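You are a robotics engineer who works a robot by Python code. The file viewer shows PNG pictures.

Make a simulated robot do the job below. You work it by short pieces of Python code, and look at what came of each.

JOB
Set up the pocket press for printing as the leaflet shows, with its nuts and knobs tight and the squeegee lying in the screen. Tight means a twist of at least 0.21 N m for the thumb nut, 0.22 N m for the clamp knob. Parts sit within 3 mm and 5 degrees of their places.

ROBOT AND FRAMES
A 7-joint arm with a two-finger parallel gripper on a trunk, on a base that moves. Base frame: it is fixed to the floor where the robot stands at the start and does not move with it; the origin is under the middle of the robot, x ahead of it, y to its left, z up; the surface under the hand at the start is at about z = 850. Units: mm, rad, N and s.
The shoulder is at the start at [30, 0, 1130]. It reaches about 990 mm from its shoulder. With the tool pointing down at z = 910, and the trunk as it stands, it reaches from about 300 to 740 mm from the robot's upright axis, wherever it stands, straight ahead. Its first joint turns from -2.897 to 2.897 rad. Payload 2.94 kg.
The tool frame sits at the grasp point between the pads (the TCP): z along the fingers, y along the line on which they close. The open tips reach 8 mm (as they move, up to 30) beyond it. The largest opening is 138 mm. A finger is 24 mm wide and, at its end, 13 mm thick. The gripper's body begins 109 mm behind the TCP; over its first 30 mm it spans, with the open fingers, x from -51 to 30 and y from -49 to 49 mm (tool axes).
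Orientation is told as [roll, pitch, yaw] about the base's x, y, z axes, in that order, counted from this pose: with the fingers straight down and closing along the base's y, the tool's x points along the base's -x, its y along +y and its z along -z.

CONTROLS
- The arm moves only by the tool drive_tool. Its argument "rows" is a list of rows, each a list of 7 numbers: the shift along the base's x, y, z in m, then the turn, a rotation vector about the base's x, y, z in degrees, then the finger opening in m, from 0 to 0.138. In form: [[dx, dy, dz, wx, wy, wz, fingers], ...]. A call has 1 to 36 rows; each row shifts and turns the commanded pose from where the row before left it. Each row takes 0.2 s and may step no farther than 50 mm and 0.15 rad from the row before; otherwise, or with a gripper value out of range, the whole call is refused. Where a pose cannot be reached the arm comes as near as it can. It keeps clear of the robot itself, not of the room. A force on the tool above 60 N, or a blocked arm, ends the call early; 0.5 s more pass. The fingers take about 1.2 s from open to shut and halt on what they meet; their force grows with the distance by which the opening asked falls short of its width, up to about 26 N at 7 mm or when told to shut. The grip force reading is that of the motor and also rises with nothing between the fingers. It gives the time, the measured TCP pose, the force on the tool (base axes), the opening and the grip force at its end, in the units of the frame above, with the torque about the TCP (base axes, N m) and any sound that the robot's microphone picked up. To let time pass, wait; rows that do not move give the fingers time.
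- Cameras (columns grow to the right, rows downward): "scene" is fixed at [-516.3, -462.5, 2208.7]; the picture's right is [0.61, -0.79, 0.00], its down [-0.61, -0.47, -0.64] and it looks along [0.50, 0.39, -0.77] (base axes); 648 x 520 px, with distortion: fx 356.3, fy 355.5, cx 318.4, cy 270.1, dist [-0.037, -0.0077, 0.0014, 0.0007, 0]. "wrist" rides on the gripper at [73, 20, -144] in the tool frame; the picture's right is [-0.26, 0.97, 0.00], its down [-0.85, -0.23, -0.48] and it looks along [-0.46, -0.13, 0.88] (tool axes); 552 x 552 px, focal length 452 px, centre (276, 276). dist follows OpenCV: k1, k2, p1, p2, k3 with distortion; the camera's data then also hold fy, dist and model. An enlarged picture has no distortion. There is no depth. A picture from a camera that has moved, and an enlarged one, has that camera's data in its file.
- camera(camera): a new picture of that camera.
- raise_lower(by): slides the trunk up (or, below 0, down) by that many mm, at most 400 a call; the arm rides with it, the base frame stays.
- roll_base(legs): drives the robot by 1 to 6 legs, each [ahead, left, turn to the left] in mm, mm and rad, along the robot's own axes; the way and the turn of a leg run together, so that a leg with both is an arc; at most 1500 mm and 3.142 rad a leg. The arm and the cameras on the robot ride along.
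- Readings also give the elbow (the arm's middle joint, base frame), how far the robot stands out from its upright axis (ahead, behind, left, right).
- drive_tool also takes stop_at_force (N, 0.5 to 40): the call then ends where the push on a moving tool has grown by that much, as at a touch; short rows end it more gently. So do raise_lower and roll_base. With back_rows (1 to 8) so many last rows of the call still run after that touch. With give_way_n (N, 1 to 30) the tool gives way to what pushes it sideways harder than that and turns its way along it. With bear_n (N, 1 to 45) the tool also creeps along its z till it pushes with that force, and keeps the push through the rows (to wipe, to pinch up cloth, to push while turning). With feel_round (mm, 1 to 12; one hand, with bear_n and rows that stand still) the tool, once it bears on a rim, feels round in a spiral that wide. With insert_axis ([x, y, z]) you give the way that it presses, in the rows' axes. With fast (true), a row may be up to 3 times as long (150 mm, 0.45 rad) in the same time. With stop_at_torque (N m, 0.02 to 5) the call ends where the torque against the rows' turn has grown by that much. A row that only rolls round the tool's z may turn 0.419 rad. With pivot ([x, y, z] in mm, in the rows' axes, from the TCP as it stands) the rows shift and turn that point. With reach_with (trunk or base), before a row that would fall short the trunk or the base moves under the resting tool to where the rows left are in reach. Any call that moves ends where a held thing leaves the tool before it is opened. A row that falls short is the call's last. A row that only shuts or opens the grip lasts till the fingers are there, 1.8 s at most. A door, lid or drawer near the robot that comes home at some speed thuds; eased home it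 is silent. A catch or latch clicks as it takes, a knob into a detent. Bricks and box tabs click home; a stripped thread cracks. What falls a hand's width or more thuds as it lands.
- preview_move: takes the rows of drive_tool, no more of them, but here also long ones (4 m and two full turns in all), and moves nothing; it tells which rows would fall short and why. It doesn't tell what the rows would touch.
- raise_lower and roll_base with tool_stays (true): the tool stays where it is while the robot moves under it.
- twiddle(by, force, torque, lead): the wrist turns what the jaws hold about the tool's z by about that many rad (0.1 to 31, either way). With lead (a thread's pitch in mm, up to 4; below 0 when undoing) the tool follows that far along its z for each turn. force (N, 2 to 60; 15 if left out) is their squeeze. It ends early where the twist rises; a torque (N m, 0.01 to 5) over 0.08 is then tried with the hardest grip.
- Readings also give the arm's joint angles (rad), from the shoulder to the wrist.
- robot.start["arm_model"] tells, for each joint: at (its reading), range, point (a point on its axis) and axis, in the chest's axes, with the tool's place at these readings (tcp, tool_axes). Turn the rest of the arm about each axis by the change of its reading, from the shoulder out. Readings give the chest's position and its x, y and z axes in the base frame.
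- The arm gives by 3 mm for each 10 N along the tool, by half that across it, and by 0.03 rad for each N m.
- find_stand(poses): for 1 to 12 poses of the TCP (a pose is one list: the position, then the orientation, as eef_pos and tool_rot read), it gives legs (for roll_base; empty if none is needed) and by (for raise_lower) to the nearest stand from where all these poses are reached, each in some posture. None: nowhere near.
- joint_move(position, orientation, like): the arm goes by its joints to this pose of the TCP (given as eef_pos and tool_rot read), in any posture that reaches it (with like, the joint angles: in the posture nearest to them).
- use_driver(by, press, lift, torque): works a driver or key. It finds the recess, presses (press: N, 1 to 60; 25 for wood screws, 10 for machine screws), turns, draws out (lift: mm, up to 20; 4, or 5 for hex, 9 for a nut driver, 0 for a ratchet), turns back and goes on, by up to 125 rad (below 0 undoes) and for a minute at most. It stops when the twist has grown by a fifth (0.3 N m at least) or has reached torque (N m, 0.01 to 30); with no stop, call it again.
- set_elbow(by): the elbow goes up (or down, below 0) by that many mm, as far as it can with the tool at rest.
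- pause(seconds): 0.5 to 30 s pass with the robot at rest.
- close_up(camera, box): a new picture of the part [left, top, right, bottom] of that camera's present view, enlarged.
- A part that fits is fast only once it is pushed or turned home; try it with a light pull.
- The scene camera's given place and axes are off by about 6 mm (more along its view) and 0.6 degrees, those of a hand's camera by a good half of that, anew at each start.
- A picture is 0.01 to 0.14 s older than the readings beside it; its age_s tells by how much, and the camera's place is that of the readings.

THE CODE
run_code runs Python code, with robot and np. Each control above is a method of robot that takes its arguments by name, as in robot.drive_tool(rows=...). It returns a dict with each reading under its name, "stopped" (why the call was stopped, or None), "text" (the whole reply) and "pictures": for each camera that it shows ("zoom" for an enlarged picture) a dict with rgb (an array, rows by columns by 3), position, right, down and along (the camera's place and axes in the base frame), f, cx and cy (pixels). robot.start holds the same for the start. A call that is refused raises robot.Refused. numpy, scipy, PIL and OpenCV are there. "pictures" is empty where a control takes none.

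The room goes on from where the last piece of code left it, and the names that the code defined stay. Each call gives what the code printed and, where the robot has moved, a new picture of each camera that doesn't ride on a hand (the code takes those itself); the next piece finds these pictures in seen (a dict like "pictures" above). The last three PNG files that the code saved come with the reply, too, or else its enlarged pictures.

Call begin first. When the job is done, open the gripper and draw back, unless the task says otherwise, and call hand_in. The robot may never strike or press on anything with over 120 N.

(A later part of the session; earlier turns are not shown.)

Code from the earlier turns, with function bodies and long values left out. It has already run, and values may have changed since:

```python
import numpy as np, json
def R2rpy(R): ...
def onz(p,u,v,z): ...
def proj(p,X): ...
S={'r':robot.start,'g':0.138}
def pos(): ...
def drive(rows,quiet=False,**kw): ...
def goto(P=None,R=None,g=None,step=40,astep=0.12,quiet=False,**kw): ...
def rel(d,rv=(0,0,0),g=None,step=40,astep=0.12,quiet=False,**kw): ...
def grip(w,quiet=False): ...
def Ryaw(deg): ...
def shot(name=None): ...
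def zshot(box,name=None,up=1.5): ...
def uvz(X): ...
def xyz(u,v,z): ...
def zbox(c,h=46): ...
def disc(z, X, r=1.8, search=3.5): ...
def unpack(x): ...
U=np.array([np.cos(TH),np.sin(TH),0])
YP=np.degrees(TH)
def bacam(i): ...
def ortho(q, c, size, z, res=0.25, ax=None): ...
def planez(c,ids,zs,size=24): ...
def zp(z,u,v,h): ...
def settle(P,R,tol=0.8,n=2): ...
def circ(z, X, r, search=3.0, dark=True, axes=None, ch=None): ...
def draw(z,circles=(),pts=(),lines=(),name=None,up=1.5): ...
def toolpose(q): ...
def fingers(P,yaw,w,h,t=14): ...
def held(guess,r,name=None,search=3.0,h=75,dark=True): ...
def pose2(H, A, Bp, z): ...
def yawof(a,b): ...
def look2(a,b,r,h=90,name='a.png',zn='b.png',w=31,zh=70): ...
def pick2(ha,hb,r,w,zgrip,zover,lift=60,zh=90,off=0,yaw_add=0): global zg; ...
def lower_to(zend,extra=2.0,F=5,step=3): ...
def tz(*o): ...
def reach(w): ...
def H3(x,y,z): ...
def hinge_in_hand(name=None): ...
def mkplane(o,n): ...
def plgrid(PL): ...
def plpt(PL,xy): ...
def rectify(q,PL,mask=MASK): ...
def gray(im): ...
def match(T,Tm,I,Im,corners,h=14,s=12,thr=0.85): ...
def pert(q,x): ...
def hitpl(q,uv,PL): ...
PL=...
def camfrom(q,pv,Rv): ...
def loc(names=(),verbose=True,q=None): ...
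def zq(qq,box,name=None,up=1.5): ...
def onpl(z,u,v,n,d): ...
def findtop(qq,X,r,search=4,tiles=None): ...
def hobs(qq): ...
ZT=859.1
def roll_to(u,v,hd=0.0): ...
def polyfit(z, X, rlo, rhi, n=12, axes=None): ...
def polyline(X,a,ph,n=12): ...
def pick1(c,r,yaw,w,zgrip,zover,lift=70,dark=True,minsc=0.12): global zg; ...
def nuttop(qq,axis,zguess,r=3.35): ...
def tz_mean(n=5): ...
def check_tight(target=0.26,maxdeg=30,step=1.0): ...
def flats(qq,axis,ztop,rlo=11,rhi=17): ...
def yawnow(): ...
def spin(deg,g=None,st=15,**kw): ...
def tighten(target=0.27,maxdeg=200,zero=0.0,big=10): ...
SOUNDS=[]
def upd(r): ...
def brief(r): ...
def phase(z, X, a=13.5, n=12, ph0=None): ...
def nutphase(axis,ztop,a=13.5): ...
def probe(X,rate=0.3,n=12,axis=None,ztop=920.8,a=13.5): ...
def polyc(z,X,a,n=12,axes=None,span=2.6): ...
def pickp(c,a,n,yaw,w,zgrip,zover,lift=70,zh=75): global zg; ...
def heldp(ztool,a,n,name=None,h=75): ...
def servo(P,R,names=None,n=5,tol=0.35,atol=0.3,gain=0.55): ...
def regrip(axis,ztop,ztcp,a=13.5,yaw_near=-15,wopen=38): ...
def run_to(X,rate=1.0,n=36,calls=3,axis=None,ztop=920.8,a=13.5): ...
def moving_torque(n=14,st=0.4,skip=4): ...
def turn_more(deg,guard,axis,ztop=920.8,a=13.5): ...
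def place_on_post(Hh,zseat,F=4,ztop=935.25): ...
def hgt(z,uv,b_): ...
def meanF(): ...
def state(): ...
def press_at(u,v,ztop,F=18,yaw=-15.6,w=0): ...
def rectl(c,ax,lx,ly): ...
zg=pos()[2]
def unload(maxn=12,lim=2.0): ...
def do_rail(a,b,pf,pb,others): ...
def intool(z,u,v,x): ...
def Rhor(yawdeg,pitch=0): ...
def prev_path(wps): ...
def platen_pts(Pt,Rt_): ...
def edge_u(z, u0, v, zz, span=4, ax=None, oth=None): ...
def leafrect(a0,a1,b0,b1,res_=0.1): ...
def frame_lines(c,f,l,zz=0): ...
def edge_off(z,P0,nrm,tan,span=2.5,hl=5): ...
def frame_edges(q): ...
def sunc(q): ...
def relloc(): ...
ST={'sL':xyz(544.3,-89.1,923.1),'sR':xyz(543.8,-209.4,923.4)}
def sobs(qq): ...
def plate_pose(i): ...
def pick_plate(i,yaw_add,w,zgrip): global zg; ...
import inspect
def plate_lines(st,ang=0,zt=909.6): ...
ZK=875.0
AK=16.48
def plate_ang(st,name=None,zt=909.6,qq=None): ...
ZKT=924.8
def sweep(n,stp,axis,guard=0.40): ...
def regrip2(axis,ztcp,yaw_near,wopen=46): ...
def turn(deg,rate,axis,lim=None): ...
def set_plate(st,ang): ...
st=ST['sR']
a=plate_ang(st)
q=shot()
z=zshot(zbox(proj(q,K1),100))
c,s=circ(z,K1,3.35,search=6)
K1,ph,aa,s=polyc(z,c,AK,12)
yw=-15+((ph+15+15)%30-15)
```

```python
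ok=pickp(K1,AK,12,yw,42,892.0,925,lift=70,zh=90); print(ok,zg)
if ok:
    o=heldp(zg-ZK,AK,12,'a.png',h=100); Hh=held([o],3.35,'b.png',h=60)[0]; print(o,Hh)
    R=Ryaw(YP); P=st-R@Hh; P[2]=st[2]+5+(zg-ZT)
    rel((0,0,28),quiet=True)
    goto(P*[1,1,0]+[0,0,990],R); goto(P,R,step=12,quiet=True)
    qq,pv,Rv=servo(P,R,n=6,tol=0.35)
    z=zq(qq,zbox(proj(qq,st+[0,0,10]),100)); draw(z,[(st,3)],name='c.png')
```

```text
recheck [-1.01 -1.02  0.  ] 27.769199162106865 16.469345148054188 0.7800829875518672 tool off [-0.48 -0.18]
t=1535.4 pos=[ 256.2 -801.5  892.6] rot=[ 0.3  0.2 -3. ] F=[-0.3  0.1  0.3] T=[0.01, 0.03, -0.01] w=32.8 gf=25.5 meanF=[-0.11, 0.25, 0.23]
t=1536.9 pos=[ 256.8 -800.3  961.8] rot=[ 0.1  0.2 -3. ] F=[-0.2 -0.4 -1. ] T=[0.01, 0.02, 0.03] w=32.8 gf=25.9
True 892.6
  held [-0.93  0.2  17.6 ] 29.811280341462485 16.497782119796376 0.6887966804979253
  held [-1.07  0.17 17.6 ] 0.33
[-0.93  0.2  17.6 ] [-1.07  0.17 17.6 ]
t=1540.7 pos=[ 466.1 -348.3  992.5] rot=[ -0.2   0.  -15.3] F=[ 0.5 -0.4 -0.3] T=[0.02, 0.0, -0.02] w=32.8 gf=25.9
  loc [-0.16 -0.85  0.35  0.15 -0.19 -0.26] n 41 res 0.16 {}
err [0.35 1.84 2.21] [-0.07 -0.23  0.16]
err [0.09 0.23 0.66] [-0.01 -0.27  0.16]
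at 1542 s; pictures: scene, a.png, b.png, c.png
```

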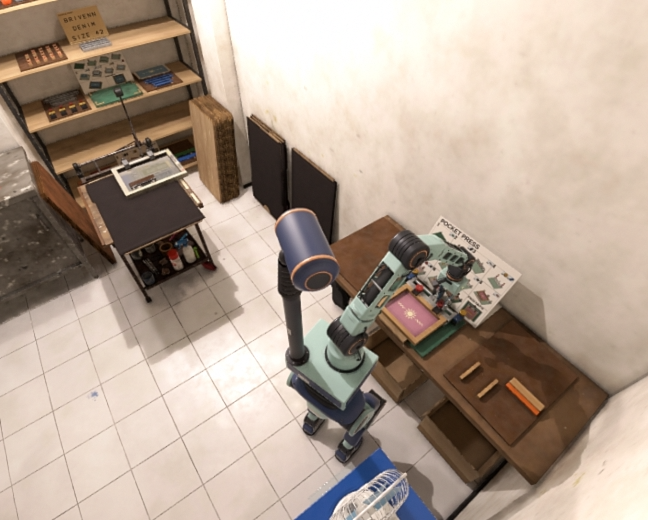

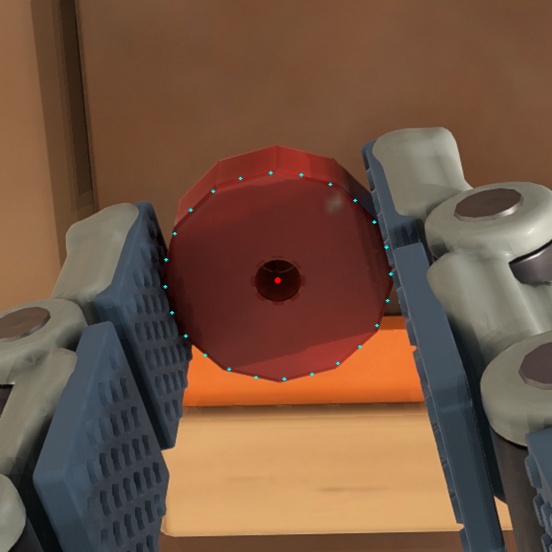

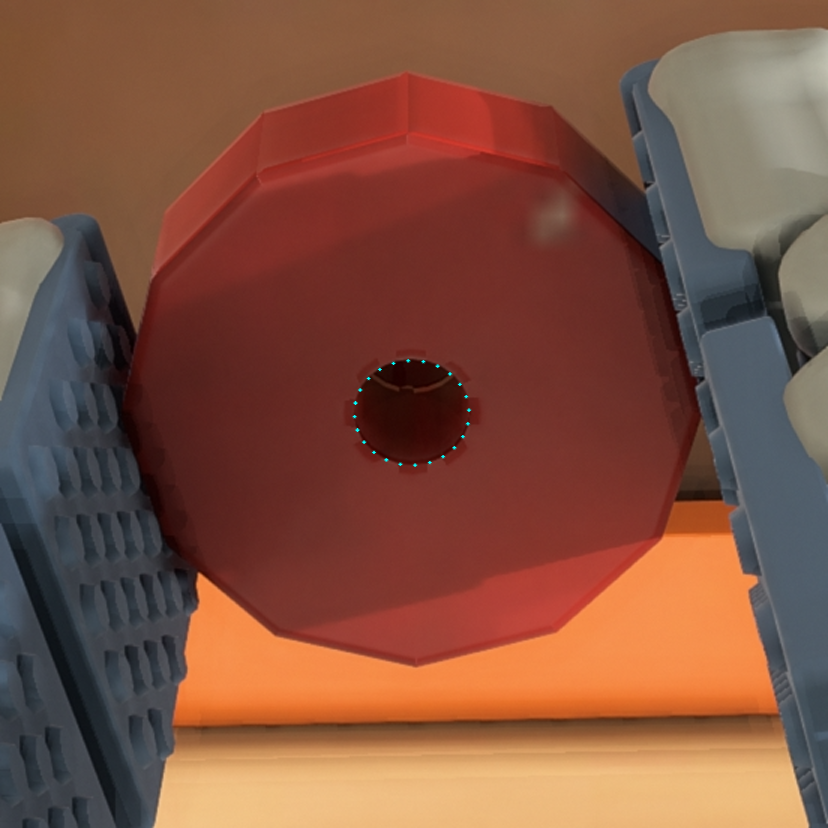

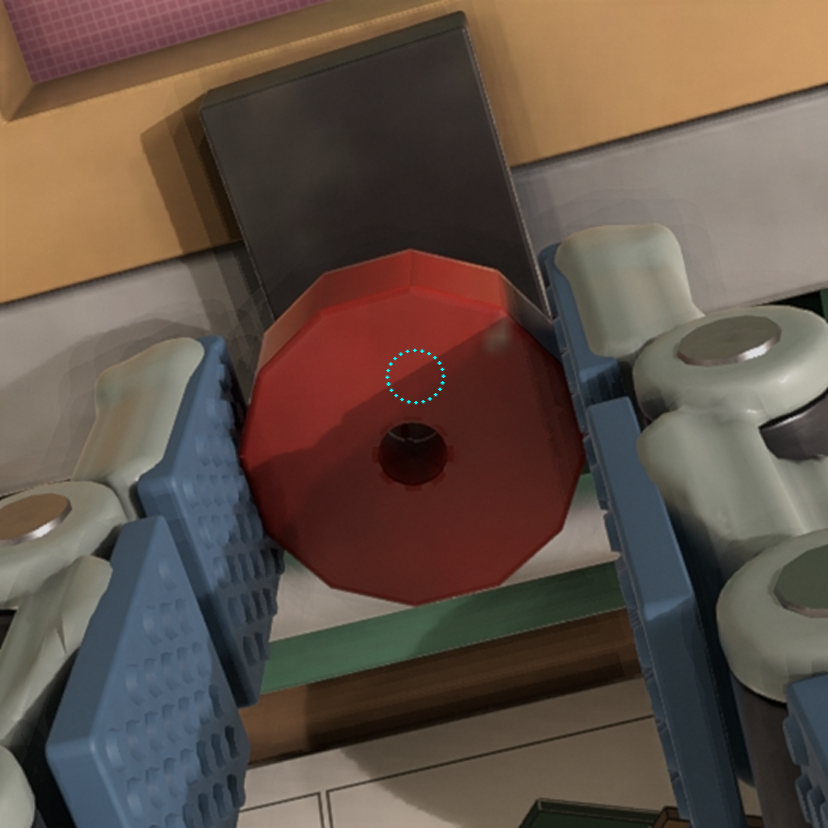

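```python
zseat=909.6+zg-ZT
h=lower_to(zseat,F=3,step=2,extra=0)
if 1.5<h<6:
    z0=pos()[2]
    r=drive([[0,0,0,0,0,-15,0]]*12,bear_n=3,stop_at_torque=0.15); print(pos()[2]-z0)
    unload()
    grip(43); spin(180)
    qq,pv,Rv=loc(); print(uvz(pv),uvz(st)); print(nuttop(qq,st,929))
    plate_ang(st,'b.png')
else: shot('a.png')
```

```text
t=1543.6 pos=[ 466.2 -347.5  955.6] rot=[ -0.1   0.2 -15.8] F=[0.4 0.  0.1] T=[0.0, -0.02, 0.0] w=32.8 gf=26.1
  STOPPED: stopped in row 4: the force on the tool changed by as much as was aske
height over seat 12.5
at 1544 s; pictures: scene, a.png
```

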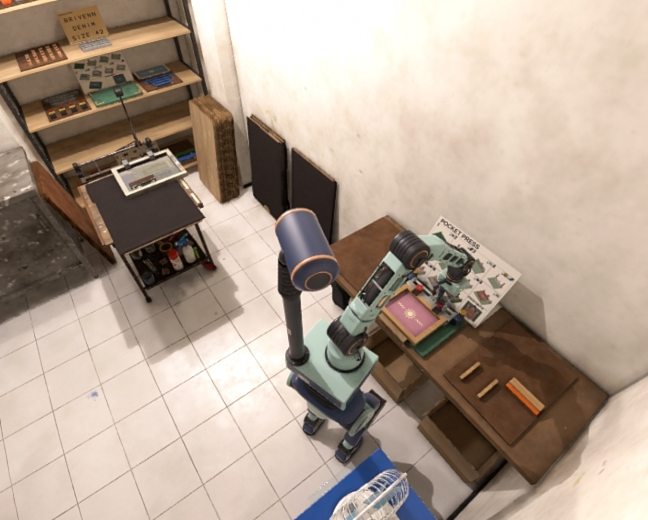

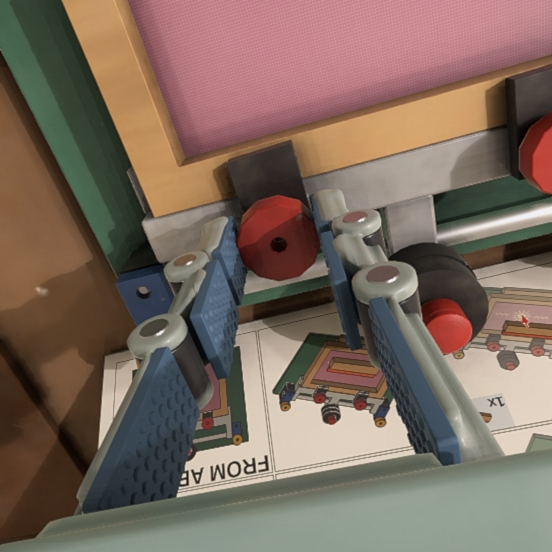

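```python
qq,pv,Rv=loc(); print('hole vs stud (uv)',(uvz(pv+Rv@Hh)-uvz(st)), np.degrees(R2rpy(Rv)))
Hh2=held([Hh],3.35,'b.png',h=60)[0]
rel((0,0,4),quiet=True)
# move aside to see the stud
rel(-U*38+[0,0,6],step=12,quiet=True)
qq,pv,Rv=loc(); draw(qq,[(st,3)],name='a.png')
```

```text
loc [-0.02 -0.92  0.76  0.23 -0.37 -0.3 ] n 39 res 0.17 {}
hole vs stud (uv) [-0.13 -0.42 15.11] [ -0.     0.17 -15.78]
  held [-1.08  0.17 17.6 ] 0.33
  loc [-0.21 -0.45  0.38  0.4  -0.31 -0.77] n 36 res 0.12 {}
at 1545 s; pictures: scene, b.png, a.png
```

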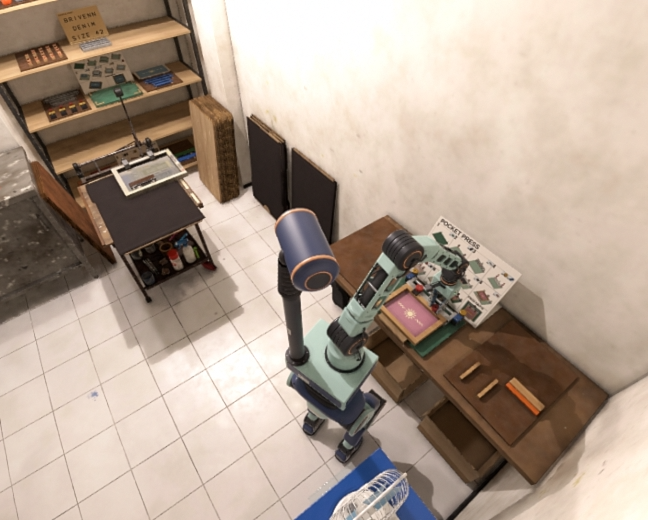

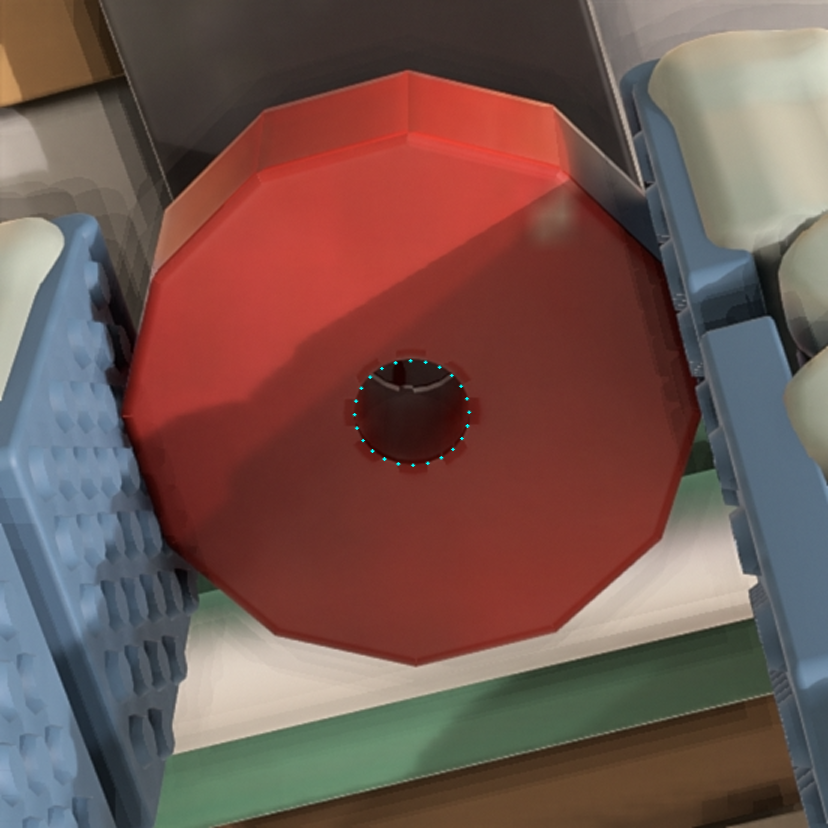

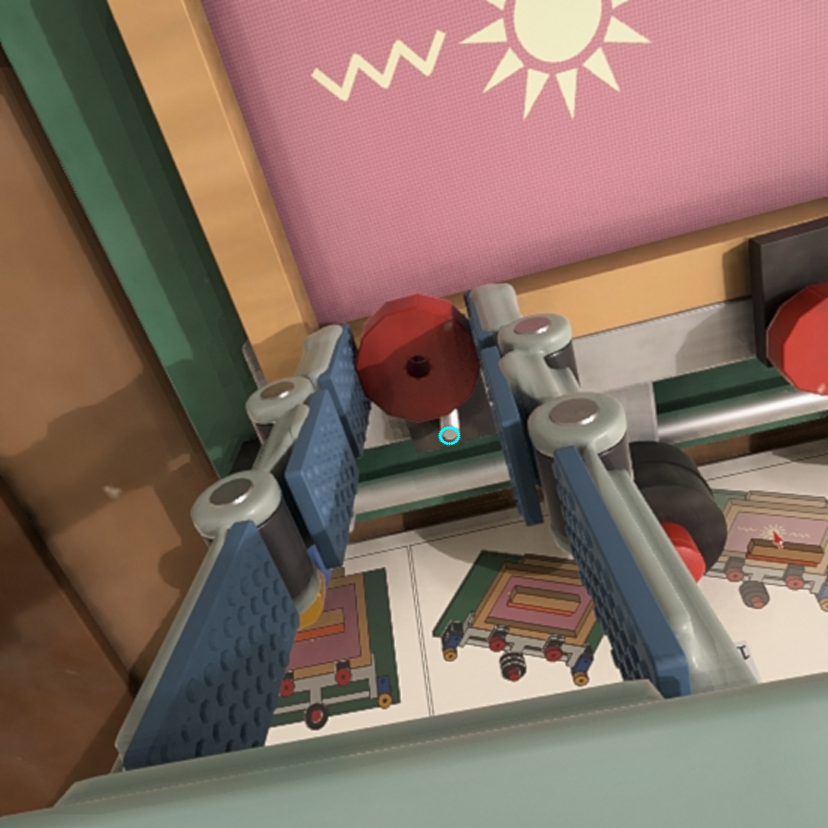

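```python
z=zq(qq,zbox(proj(qq,st),46)); uv,scv,s=disc(z,st,r=1.8,search=3); Xs=onz(z,*uv,st[2]) if True else None
print(uvz(Xs),uvz(st),scv); draw(z,[(st,1.8),(Xs,1.8)],name='a.png')
```

```text
[ 543.45 -209.14  923.52] [ 543.95 -209.54  923.52] 53.276855
at 1545 s; pictures: a.png
```

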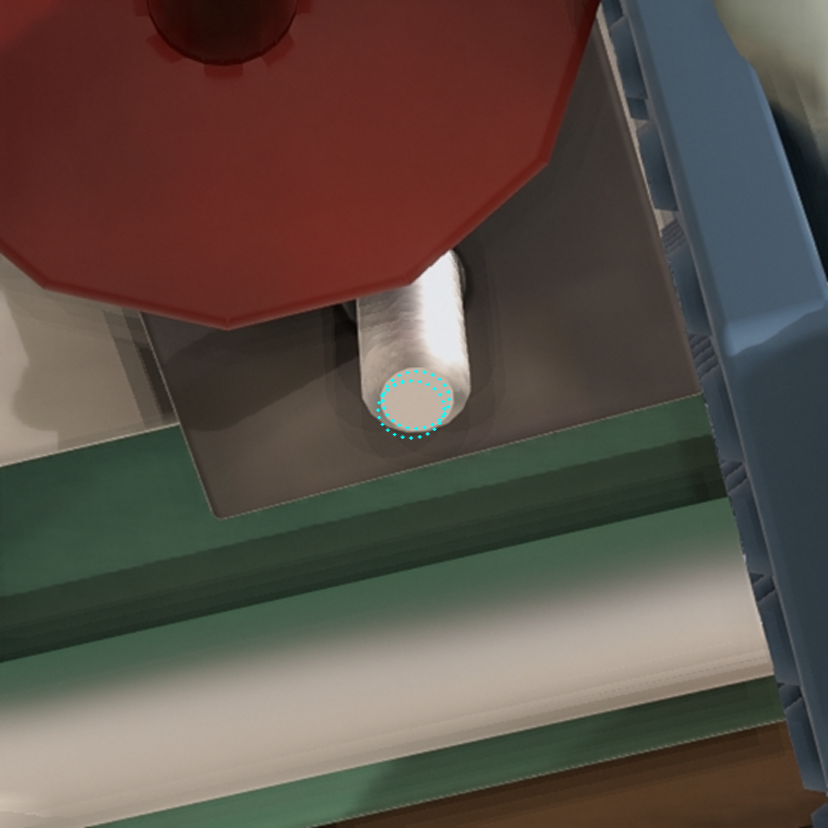

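```python
st=ST['sR']=xyz(543.6,-209.15,923.5)
P=st-R@Hh; P[2]=st[2]+3+(zg-ZT)
goto(P+[0,0,4],R,step=12,quiet=True); goto(P,R,quiet=True)
qq,pv,Rv=servo(P,R,n=8,tol=0.3)
h=lower_to(zseat,F=4,step=2,extra=0)
qq,pv,Rv=loc(); print('hole vs stud (uv)',(uvz(pv+Rv@Hh)-uvz(st)), np.degrees(R2rpy(Rv)))
z=zq(qq,zbox(proj(qq,st+[0,0,5]),80)); draw(z,name='a.png')
```

```text
loc [-1.3  -1.17  0.68  0.36 -0.28 -1.07] n 45 res 0.19 {}
err [ 0.51  0.31 -1.12] [ 0.28  0.07 -0.32]
err [ 0.59  0.48 -0.89] [ 0.31  0.09 -0.35]
err [-0.4  -0.11  0.05] [ 0.3  -0.07  0.17]
err [-0.3   0.63  0.15] [-0.34  0.09  0.26]
err [ 0.3  -0.53  0.39] [-0.32  0.1   0.22]
err [-0.38 -0.14  0.14] [ 0.34 -0.04 -0.28]
err [-0.43  0.07  0.21] [ 0.39 -0.06 -0.27]
err [ 0.3   0.55 -0.01] [-0.37  0.11  0.17]
t=1552.7 pos=[ 466.8 -347.2  946. ] rot=[  0.3   0.  -15.9] F=[0.5 0.2 0.1] T=[-0.04, 0.03, -0.01] w=32.8 gf=26.2
  STOPPED: stopped in row 9: the force on the tool changed by as much as was aske
height over seat 2.8999999999999773
  loc [-0.37 -0.89  0.48 -0.37 -0.11 -0.02] n 38 res 0.17 {}
hole vs stud (uv) [-0.13 -0.14  5.75] [  0.3    0.01 -15.78]
at 1553 s; pictures: scene, a.png
```

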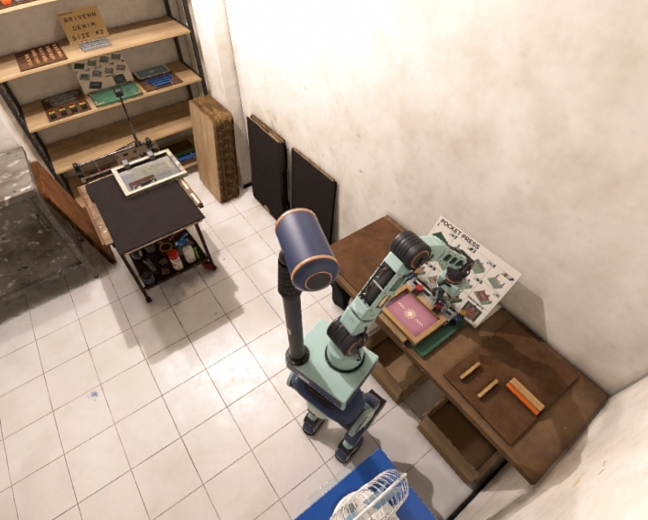

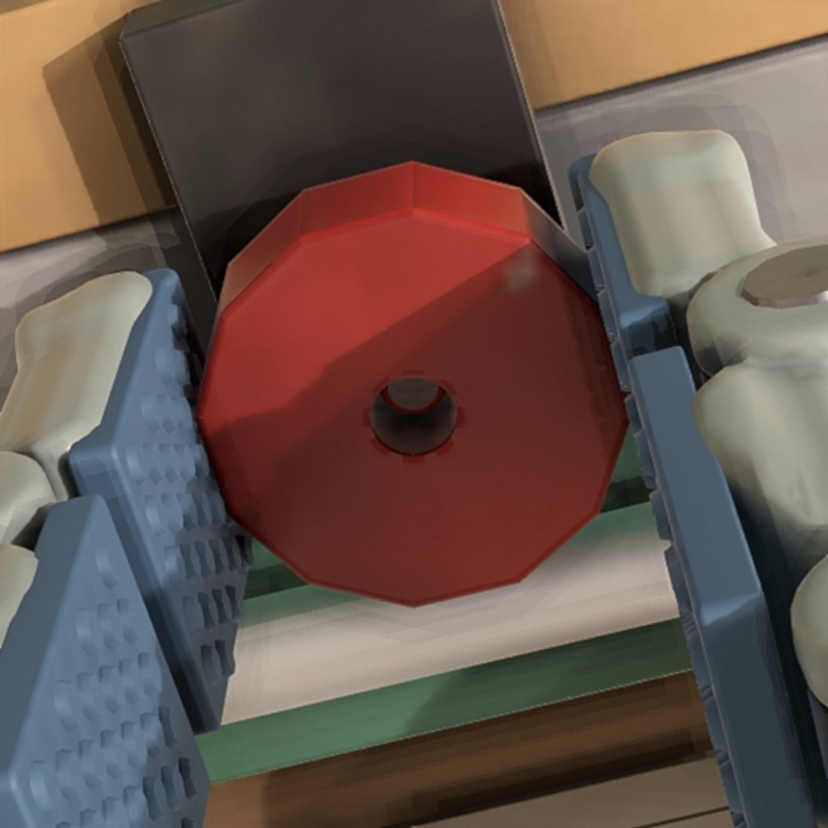

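```python
z0=pos()[2]
r=drive([[0,0,0,0,0,-15,0]]*12,bear_n=3,stop_at_torque=0.15); print(pos()[2]-z0, r['stopped'])
unload()
grip(43); spin(180)
qq,pv,Rv=loc(); print(uvz(pv),uvz(st)); zt_,s=nuttop(qq,st,929); print(zt_,s)
if 927<zt_<931 and not r['stopped']:
    Pc=np.array([st[0],st[1],946.3]); qq,pv,Rv=servo(Pc,Ryaw(YP),n=4,tol=0.4,atol=0.4); print(pv[2])
    if pv[2]<945: rel((0,0,946-pv[2]),quiet=True)
    r=upd(robot.twiddle(by=26,force=15,torque=0.30,lead=1.0)); print(r['text'][-60:],r['stopped'],r['tool_rot']); S['g']=r['gripper_width']/1000
    yw=np.degrees(r['tool_rot'][2]); print(yw,r["joints allow a turn about the tool's z of"] if "joints allow a turn about the tool's z of" in r else r['joint angles'])
    z=zshot(zbox(proj(shot(),xyz(540,-209,920)),110),'b.png')
```

```text
t=1555.5 pos=[ 466.7 -347.5  946.7] rot=[ -0.1   0.3 164. ] F=[ 2.2 -1.8  2.5] T=[-0.08, -0.09, 0.04] w=31.2 gf=25.9
0.7000000000000455 None
unloaded 946.7 [ 3.32 -0.33  0.32]
t=1557.9 pos=[ 464.4 -346.7  945.9] rot=[  0.3   0.1 164.3] F=[ 0.  -0.3  0. ] T=[-0.02, 0.0, -0.03] w=42.9 gf=0.0 meanF=[1.4, 0.05, -0.01]
  loc [-0.41 -1.33  0.43 -0.83 -0.    0.24] n 40 res 0.18 {}
[ 542.39 -209.61  945.25] [ 543.6  -209.15  923.5 ]
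928.3035656371984 0.29931763
  loc [-0.42 -1.33  0.43 -0.83 -0.    0.26] n 40 res 0.18 {}
err [1.29 0.12 1.05] [ 0.01  0.11 -0.12]
err [ 0.62 -0.22  1.11] [-0.03  0.15  0.06]
err [-0.06  0.38  0.11] [-0.03  0.16  0.08]
946.1930607226159
1.0, 0.0], [0.0, 0.0, 1.0]]
fingers rolled: 22.34
strokes: 9 None [0.004, -0.004, 2.509]
143.75511079832353 [-0.278, 0.71, -0.881, 1.782, 0.648, 0.972, 2.908]
at 1640 s; pictures: scene, b.png
```

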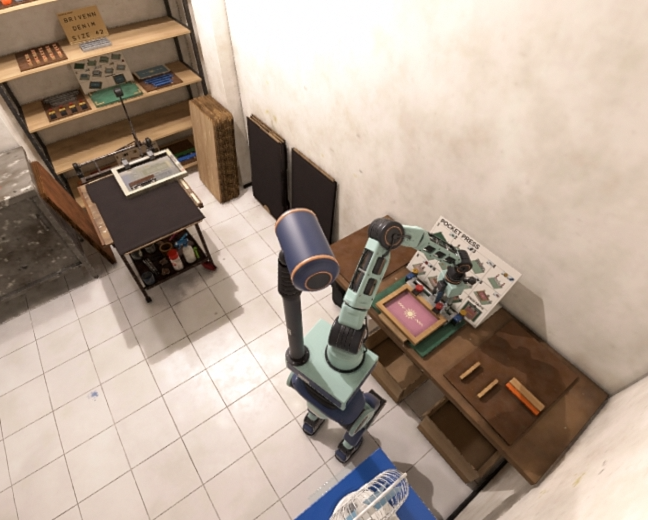

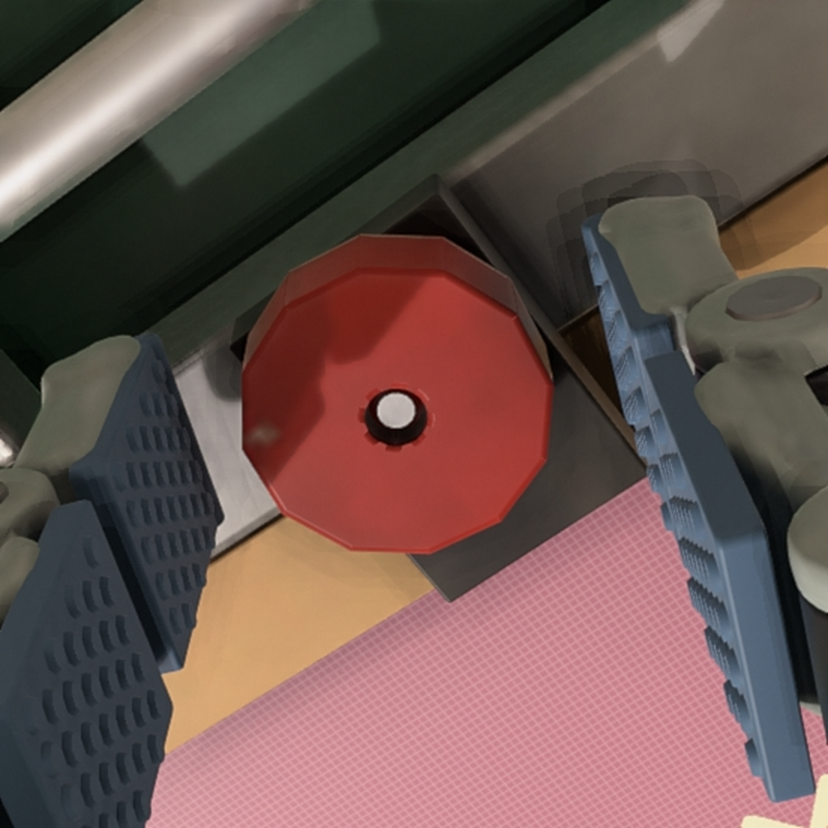

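```python
rel((0,0,2),quiet=True); spin(200,g=46)
qq,pv,Rv=loc(); print(nuttop(qq,st,925)); plate_ang(st,qq=qq)
regrip2(st,940.7,60)
r=turn(-104,8.0,st,lim=0.34); z=zshot(zbox(proj(shot(),xyz(543,-209,920)),90),'a.png')
grip(46,quiet=True); plate_ang(st,'b.png'); print(SOUNDS[-1])
```

```text
loc [-0.26 -1.98  0.31  0.49 -0.37 -0.83] n 40 res 0.14 {}
(np.float64(924.603715409557), np.float32(0.29998058))
plate angle 1.00 side -0.6 score 1.02
at [ 543.49 -208.96  940.28] yaw 66.24001554736287 err [ 0.05 -0.21  0.42]
t=1648.0 pos=[ 467.3 -348.1  940.2] rot=[ 0.1 -0.2 66.5] F=[0.3 0.2 0.4] T=[-0.02, -0.02, 0.02] w=32.7 gf=25.1 meanF=[0.29, -0.03, -0.01]
turn -104 @8: stopped in row 7: the torque grew by the amount asked; the c; T -0.19 tool -46.6 slip 7.5 w 31.4 z 939.7 phase 26.7 [-0.4, -1.3, 0.8]
plate angle 0.75 side -1.0 score 1.04
(883.8, 'heard: snap')
at 1652 s; pictures: scene, a.png, b.png
```

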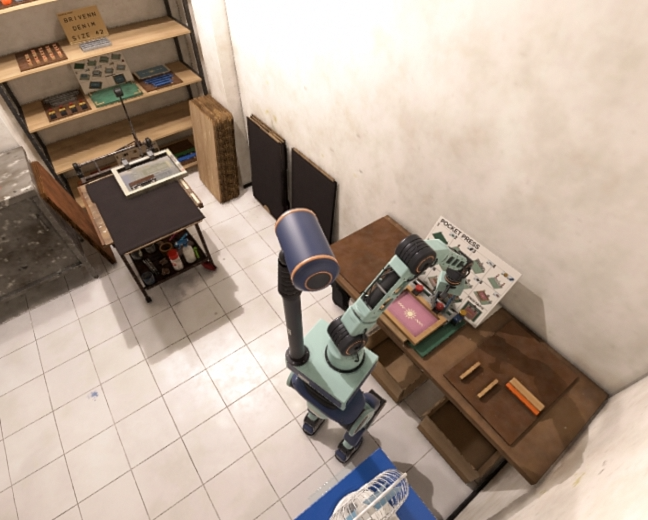

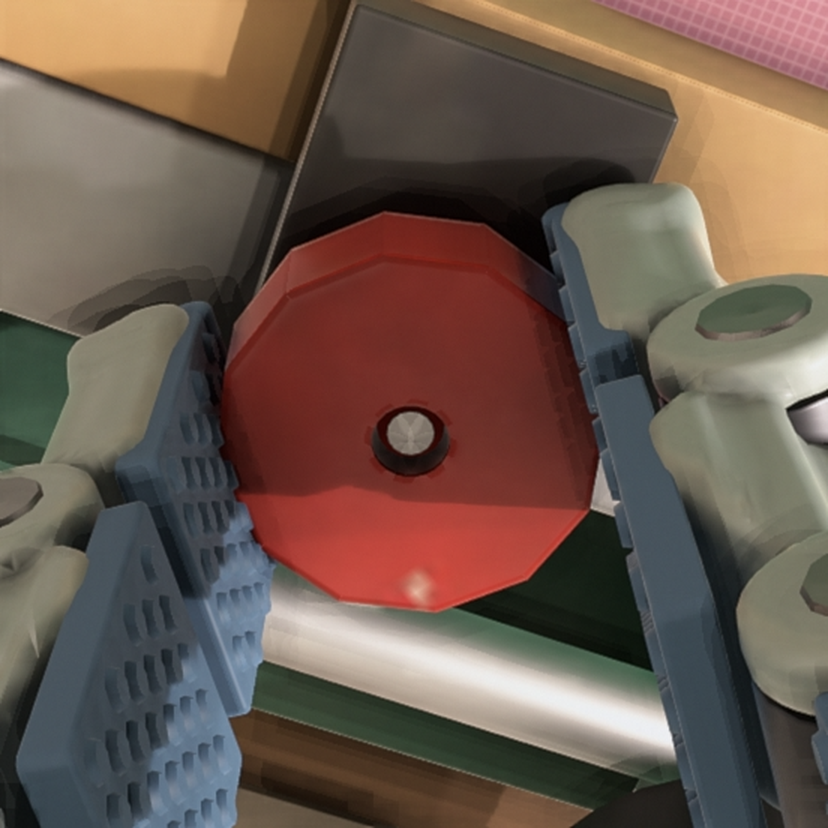

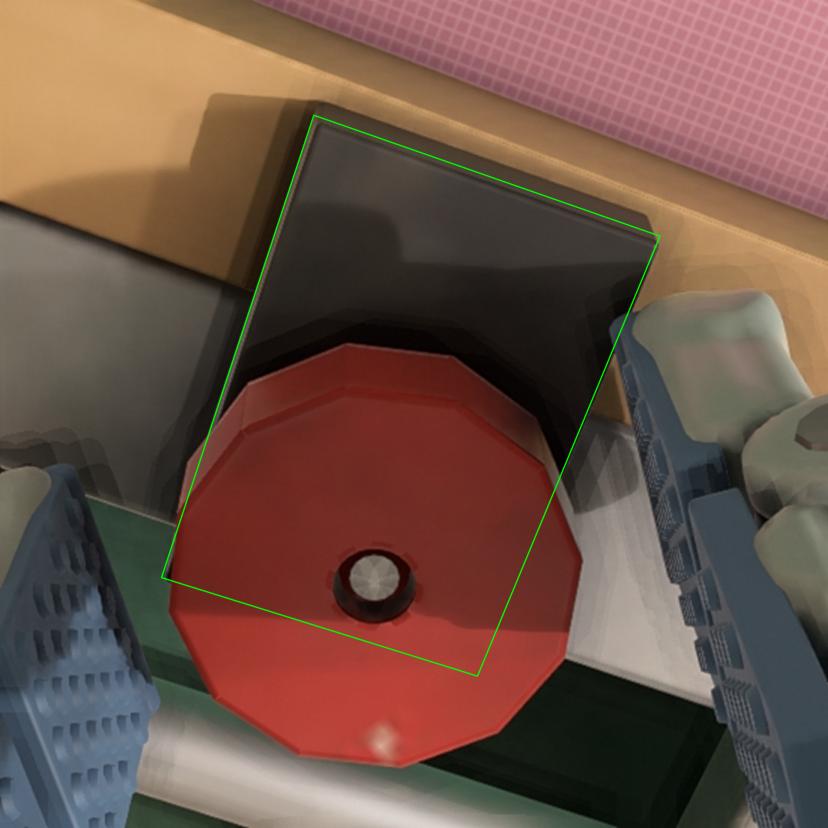

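```python
def stroke(axis,lim,deg=-24,rate=4.0,yaw_near=-15):
    regrip2(axis,940.9,yaw_near)
    r=turn(deg,rate,axis,lim=lim); grip(46,quiet=True); return r
for lim in (0.30,0.34,0.34):
    stroke(st,lim)
plate_ang(st,'b.png'); print(SOUNDS[-1])
```

```text
at [ 543.19 -209.33  940.23] yaw -3.584911731280201 err [0.44 0.06 0.67]
t=1653.5 pos=[ 466.7 -348.   940.4] rot=[-0.1  0.1 -3.4] F=[-0.2 -0.2  0. ] T=[0.02, 0.04, -0.03] w=33.9 gf=25.8 meanF=[0.11, -0.04, 0.33]
turn -24 @4: stopped in row 3: the torque grew by the amount asked; the c; T -0.13 tool -2.8 slip 3.8 w 33.8 z 939.9 phase 28.4 [-0.1, 0.7, -0.1]
at [ 543.24 -209.14  941.06] yaw -1.3455366906914463 err [ 0.35 -0.11 -0.16]
t=1657.1 pos=[ 467.7 -348.4  939.9] rot=[ 0.1 -0.2 -1.5] F=[-0.7  0.4  0.7] T=[-0.1, 0.01, -0.02] w=33.9 gf=26.1 meanF=[-0.05, 0.08, -0.14]
turn -24 @4: no stop; T 0.16 tool -23.8 slip -9.6 w 31.8 z 938.7 phase 25.2 [0.7, -3.5, 0.0]
at [ 543.49 -209.5   940.43] yaw -4.309922027045715 err [0.2  0.31 0.47]
t=1661.6 pos=[ 467.3 -347.5  940.3] rot=[-0.1 -0.1 -4.2] F=[ 0.1 -0.2  0.8] T=[-0.02, 0.04, 0.01] w=34.1 gf=26.6 meanF=[-0.13, -0.16, -0.25]
turn -24 @4: no stop; T 0.08 tool -23.8 slip -9.9 w 31.5 z 939.5 phase 22.1 [0.4, -1.7, -2.4]
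plate angle 0.50 side -1.0 score 1.05
(883.8, 'heard: snap')
at 1666 s; pictures: scene, b.png
```

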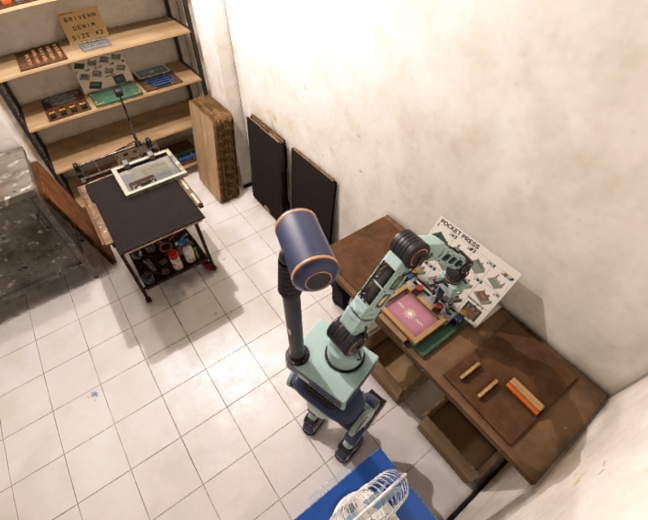

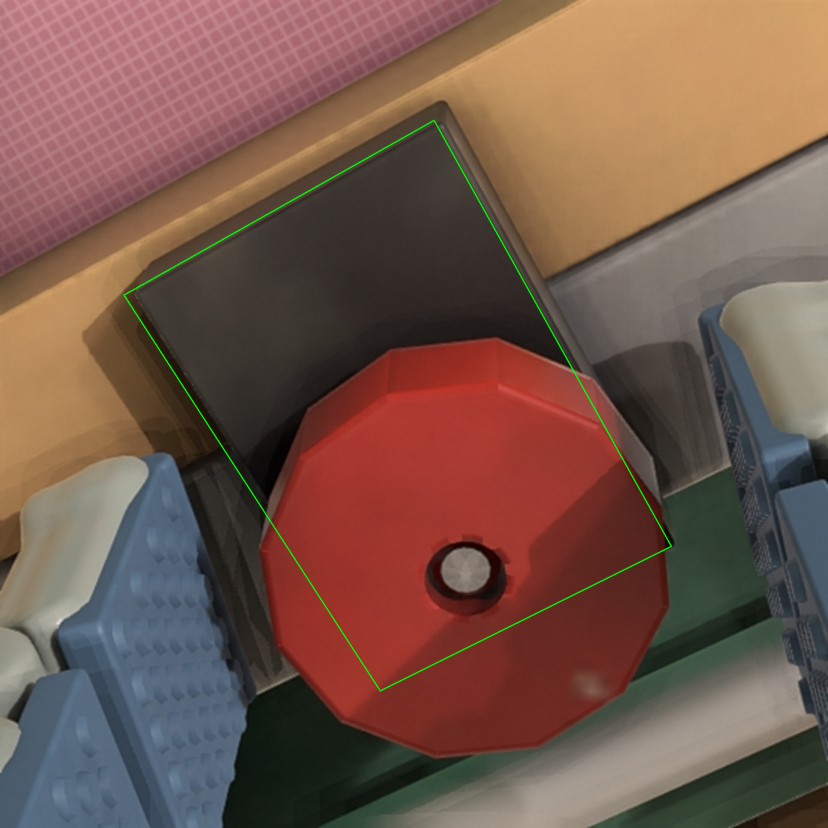

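```python
for i in range(3):
    stroke(st,0.42,deg=-32,rate=8.0); 
plate_ang(st,'b.png')
regrip2(st,940.9,-15); sweep(8,1.0,st); grip(46,quiet=True)
plate_ang(st,'a.png'); print(SOUNDS[-1])
```

```text
at [ 543.39 -209.13  940.44] yaw -7.183491070027301 err [ 0.2  -0.08  0.46]
t=1668.1 pos=[ 467.1 -346.6  940. ] rot=[ 0.1 -0.3 -7. ] F=[-1.1  0.  -0.1] T=[-0.03, -0.02, 0.01] w=33.8 gf=26.1 meanF=[-0.2, -0.31, 0.0]
turn -32 @8: no stop; T 0.22 tool -31.8 slip -7.4 w 31.2 z 939.1 phase 13.2 [-2.3, -2.2, -0.1]
at [ 543.86 -209.26  940.98] yaw -16.842119719993875 err [-0.22  0.18 -0.08]
t=1672.1 pos=[ 467.4 -347.9  939.7] rot=[  0.   -0.2 -16.5] F=[-0.1 -1.3  0.1] T=[0.03, -0.04, 0.02] w=34.1 gf=25.8 meanF=[-0.22, -0.26, 0.08]
turn -32 @8: no stop; T 0.39 tool -31.5 slip -8.3 w 31.0 z 939.2 phase 4.2 [-0.1, -0.9, 0.9]
at [ 543.36 -209.22  940.75] yaw -26.136385183002787 err [ 0.25 -0.    0.15]
t=1676.2 pos=[ 467.3 -348.2  941.8] rot=[  0.1  -0.2 -26.1] F=[ 0.8 -0.3 -0.7] T=[0.07, 0.02, -0.03] w=34.2 gf=25.6 meanF=[0.12, -0.55, 0.16]
turn -32 @8: stopped in row 4: the torque grew by the amount asked; the c; T -0.22 tool -27.8 slip -7.2 w 31.2 z 940.3 phase 29.0 [-0.4, 1.8, 0.0]
plate angle -0.25 side -1.0 score 0.83
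at [ 543.61 -209.21  940.77] yaw -1.030484704225465 err [0.   0.06 0.13]
t=1681.5 pos=[ 467.5 -346.5  941. ] rot=[-0.1  0.1 -1.1] F=[-0.1  1.   0.8] T=[0.02, 0.02, 0.01] w=33.0 gf=25.3 meanF=[0.17, 0.61, -0.1]
T [0.1, 0.02, 0.03, 0.0, 0.05, 0.19, 0.24, 0.3] w 33.0 31.5 tool -7.4 slip 6.2 knob -1.2 z 939.8 [-0.4, 1.1, -2.7]
plate angle -0.50 side -0.4 score 1.04
(883.8, 'heard: snap')
at 1687 s; pictures: scene, b.png, a.png
```

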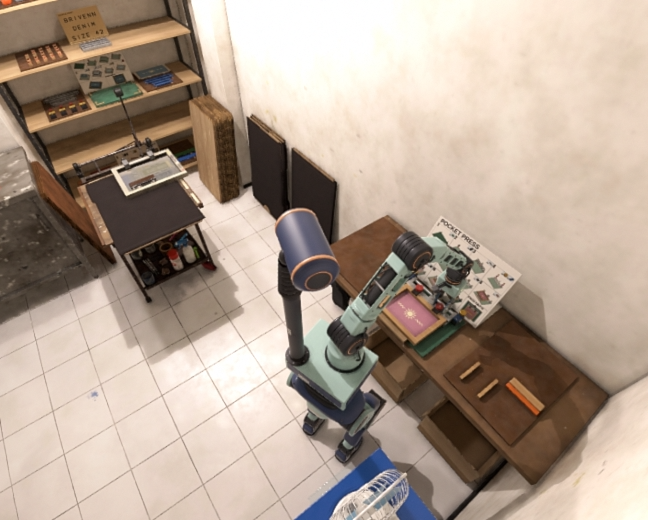

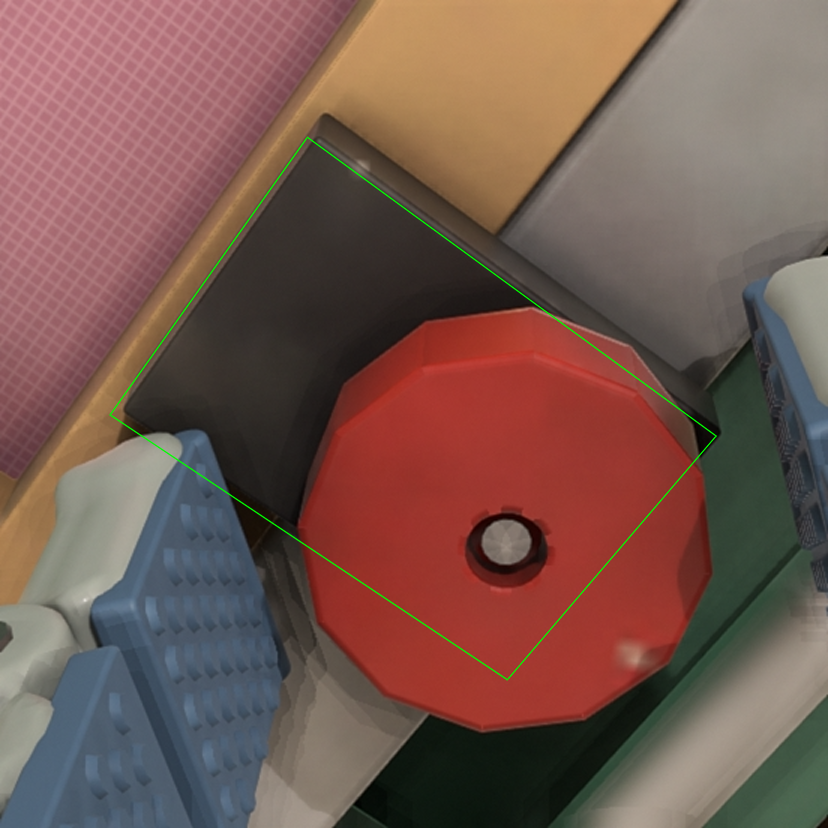

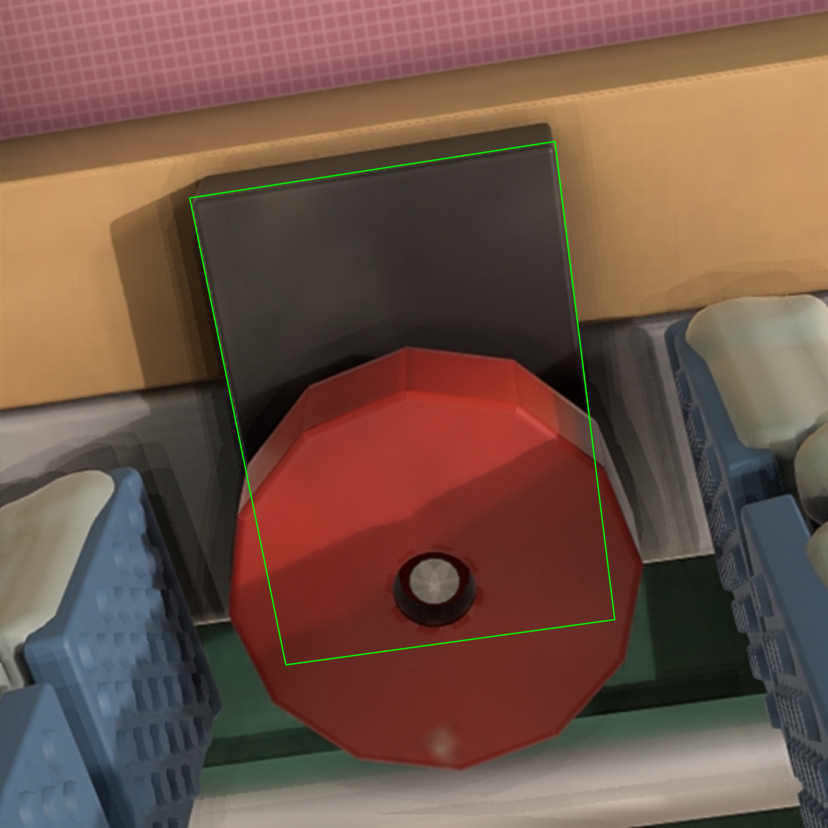

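```python
rel((0,0,35),step=10,quiet=True)
st=ST['sL']
goto(xyz(544.4,-89.3,975),Ryaw(YP),g=46,quiet=True); goto(xyz(544.4,-89.3,960),Ryaw(YP),quiet=True)
print(nutphase(st,ZKT,AK)); plate_ang(st)
goto(xyz(544.4,-89.3,944),Ryaw(YP),step=8,quiet=True)
for i in range(3):
    r=stroke(st,0.40,deg=-32,rate=8.0)
    if r['stopped'] and i>0: break
regrip2(st,940.9,-15); sweep(9,1.0,st); grip(46,quiet=True)
plate_ang(st,'a.png'); print(SOUNDS[-1])
```

```text
(np.float64(13.05000031648325), np.float64(-15.5878888117589))
plate angle 1.00 side 0.6 score 1.06
at [544.78 -89.17 941.08] yaw -16.756834996135062 err [-0.42 -0.01 -0.18]
t=1694.2 pos=[ 501.2 -231.2  940.5] rot=[  0.3  -0.1 -16.9] F=[ 0.5 -0.6 -0.4] T=[-0.08, 0.01, -0.01] w=32.6 gf=25.7 meanF=[0.19, -0.08, 0.23]
turn -32 @8: stopped in row 4: the torque grew by the amount asked; the c; T -0.19 tool -17.3 slip 7.7 w 31.2 z 940.1 phase 3.6 [0.7, 0.0, -0.6]
at [544.67 -89.13 941.51] yaw -26.48826217376866 err [-0.32 -0.07 -0.61]
t=1698.4 pos=[ 501.6 -233.   941.5] rot=[  0.2   0.  -26.5] F=[ 0.  -0.5 -0.5] T=[-0.05, 0.01, 0.03] w=32.9 gf=25.5 meanF=[-0.24, -0.01, 0.47]
turn -32 @8: stopped in row 4: the torque grew by the amount asked; the c; T -0.23 tool -14.0 slip 7.6 w 31.6 z 940.9 phase 27.4 [-1.4, 0.2, 0.3]
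at [544.01 -89.26 940.42] yaw -2.9581073905145203 err [ 0.35 -0.13  0.48]
t=1702.2 pos=[ 500.5 -232.5  940.3] rot=[ 0.1  0.  -3.2] F=[-0.4  0.4  0.3] T=[-0.02, 0.02, 0.01] w=33.0 gf=26.0 meanF=[-0.17, 0.01, 0.19]
T [0.28, 0.39, 0.34, 0.36, 0.34, 0.37, 0.37, 0.37, 0.27] w 33.0 33.0 tool -8.2 slip 0.4 knob -7.8 z 940.3 [-1.8, -0.2, -0.2]
plate angle 0.50 side 0.8 score 1.07
(883.8, 'heard: snap')
at 1707 s; pictures: scene, a.png
```

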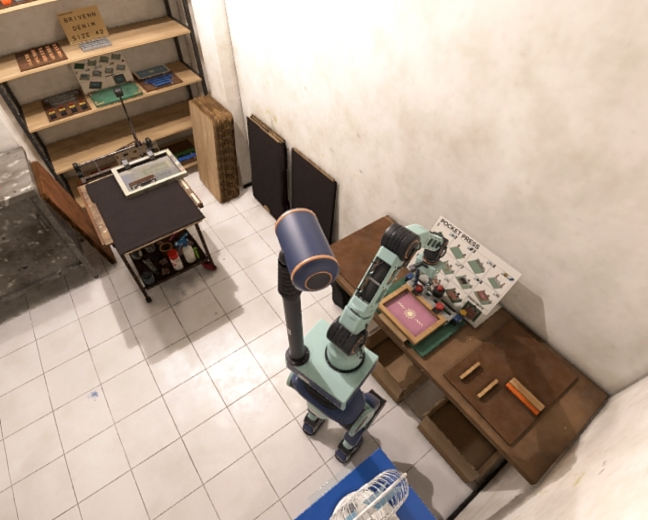

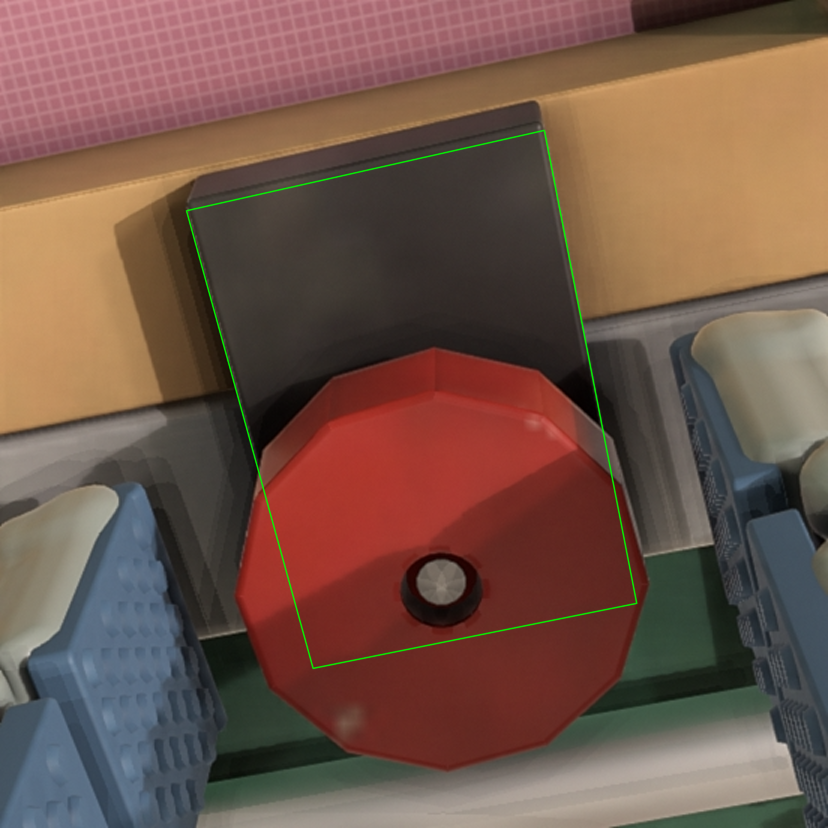

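```python
rel((0,0,40),step=10,quiet=True)
goto(xyz(560,-190,1000),Ryaw(YP),g=130,quiet=True)
qq,pv,Rv=loc(); draw(qq,name='a.png',up=1.5)
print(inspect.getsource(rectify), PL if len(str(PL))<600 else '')
```

```text
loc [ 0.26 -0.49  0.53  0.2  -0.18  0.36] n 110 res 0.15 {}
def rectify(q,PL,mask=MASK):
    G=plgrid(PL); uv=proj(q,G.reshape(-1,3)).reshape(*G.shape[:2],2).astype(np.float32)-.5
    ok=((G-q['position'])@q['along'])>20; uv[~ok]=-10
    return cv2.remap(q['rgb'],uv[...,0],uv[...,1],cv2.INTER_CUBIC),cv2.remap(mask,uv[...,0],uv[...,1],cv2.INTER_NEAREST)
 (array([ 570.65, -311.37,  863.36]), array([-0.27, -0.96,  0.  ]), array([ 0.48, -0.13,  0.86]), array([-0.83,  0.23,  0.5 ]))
at 1709 s; pictures: scene, a.png
```

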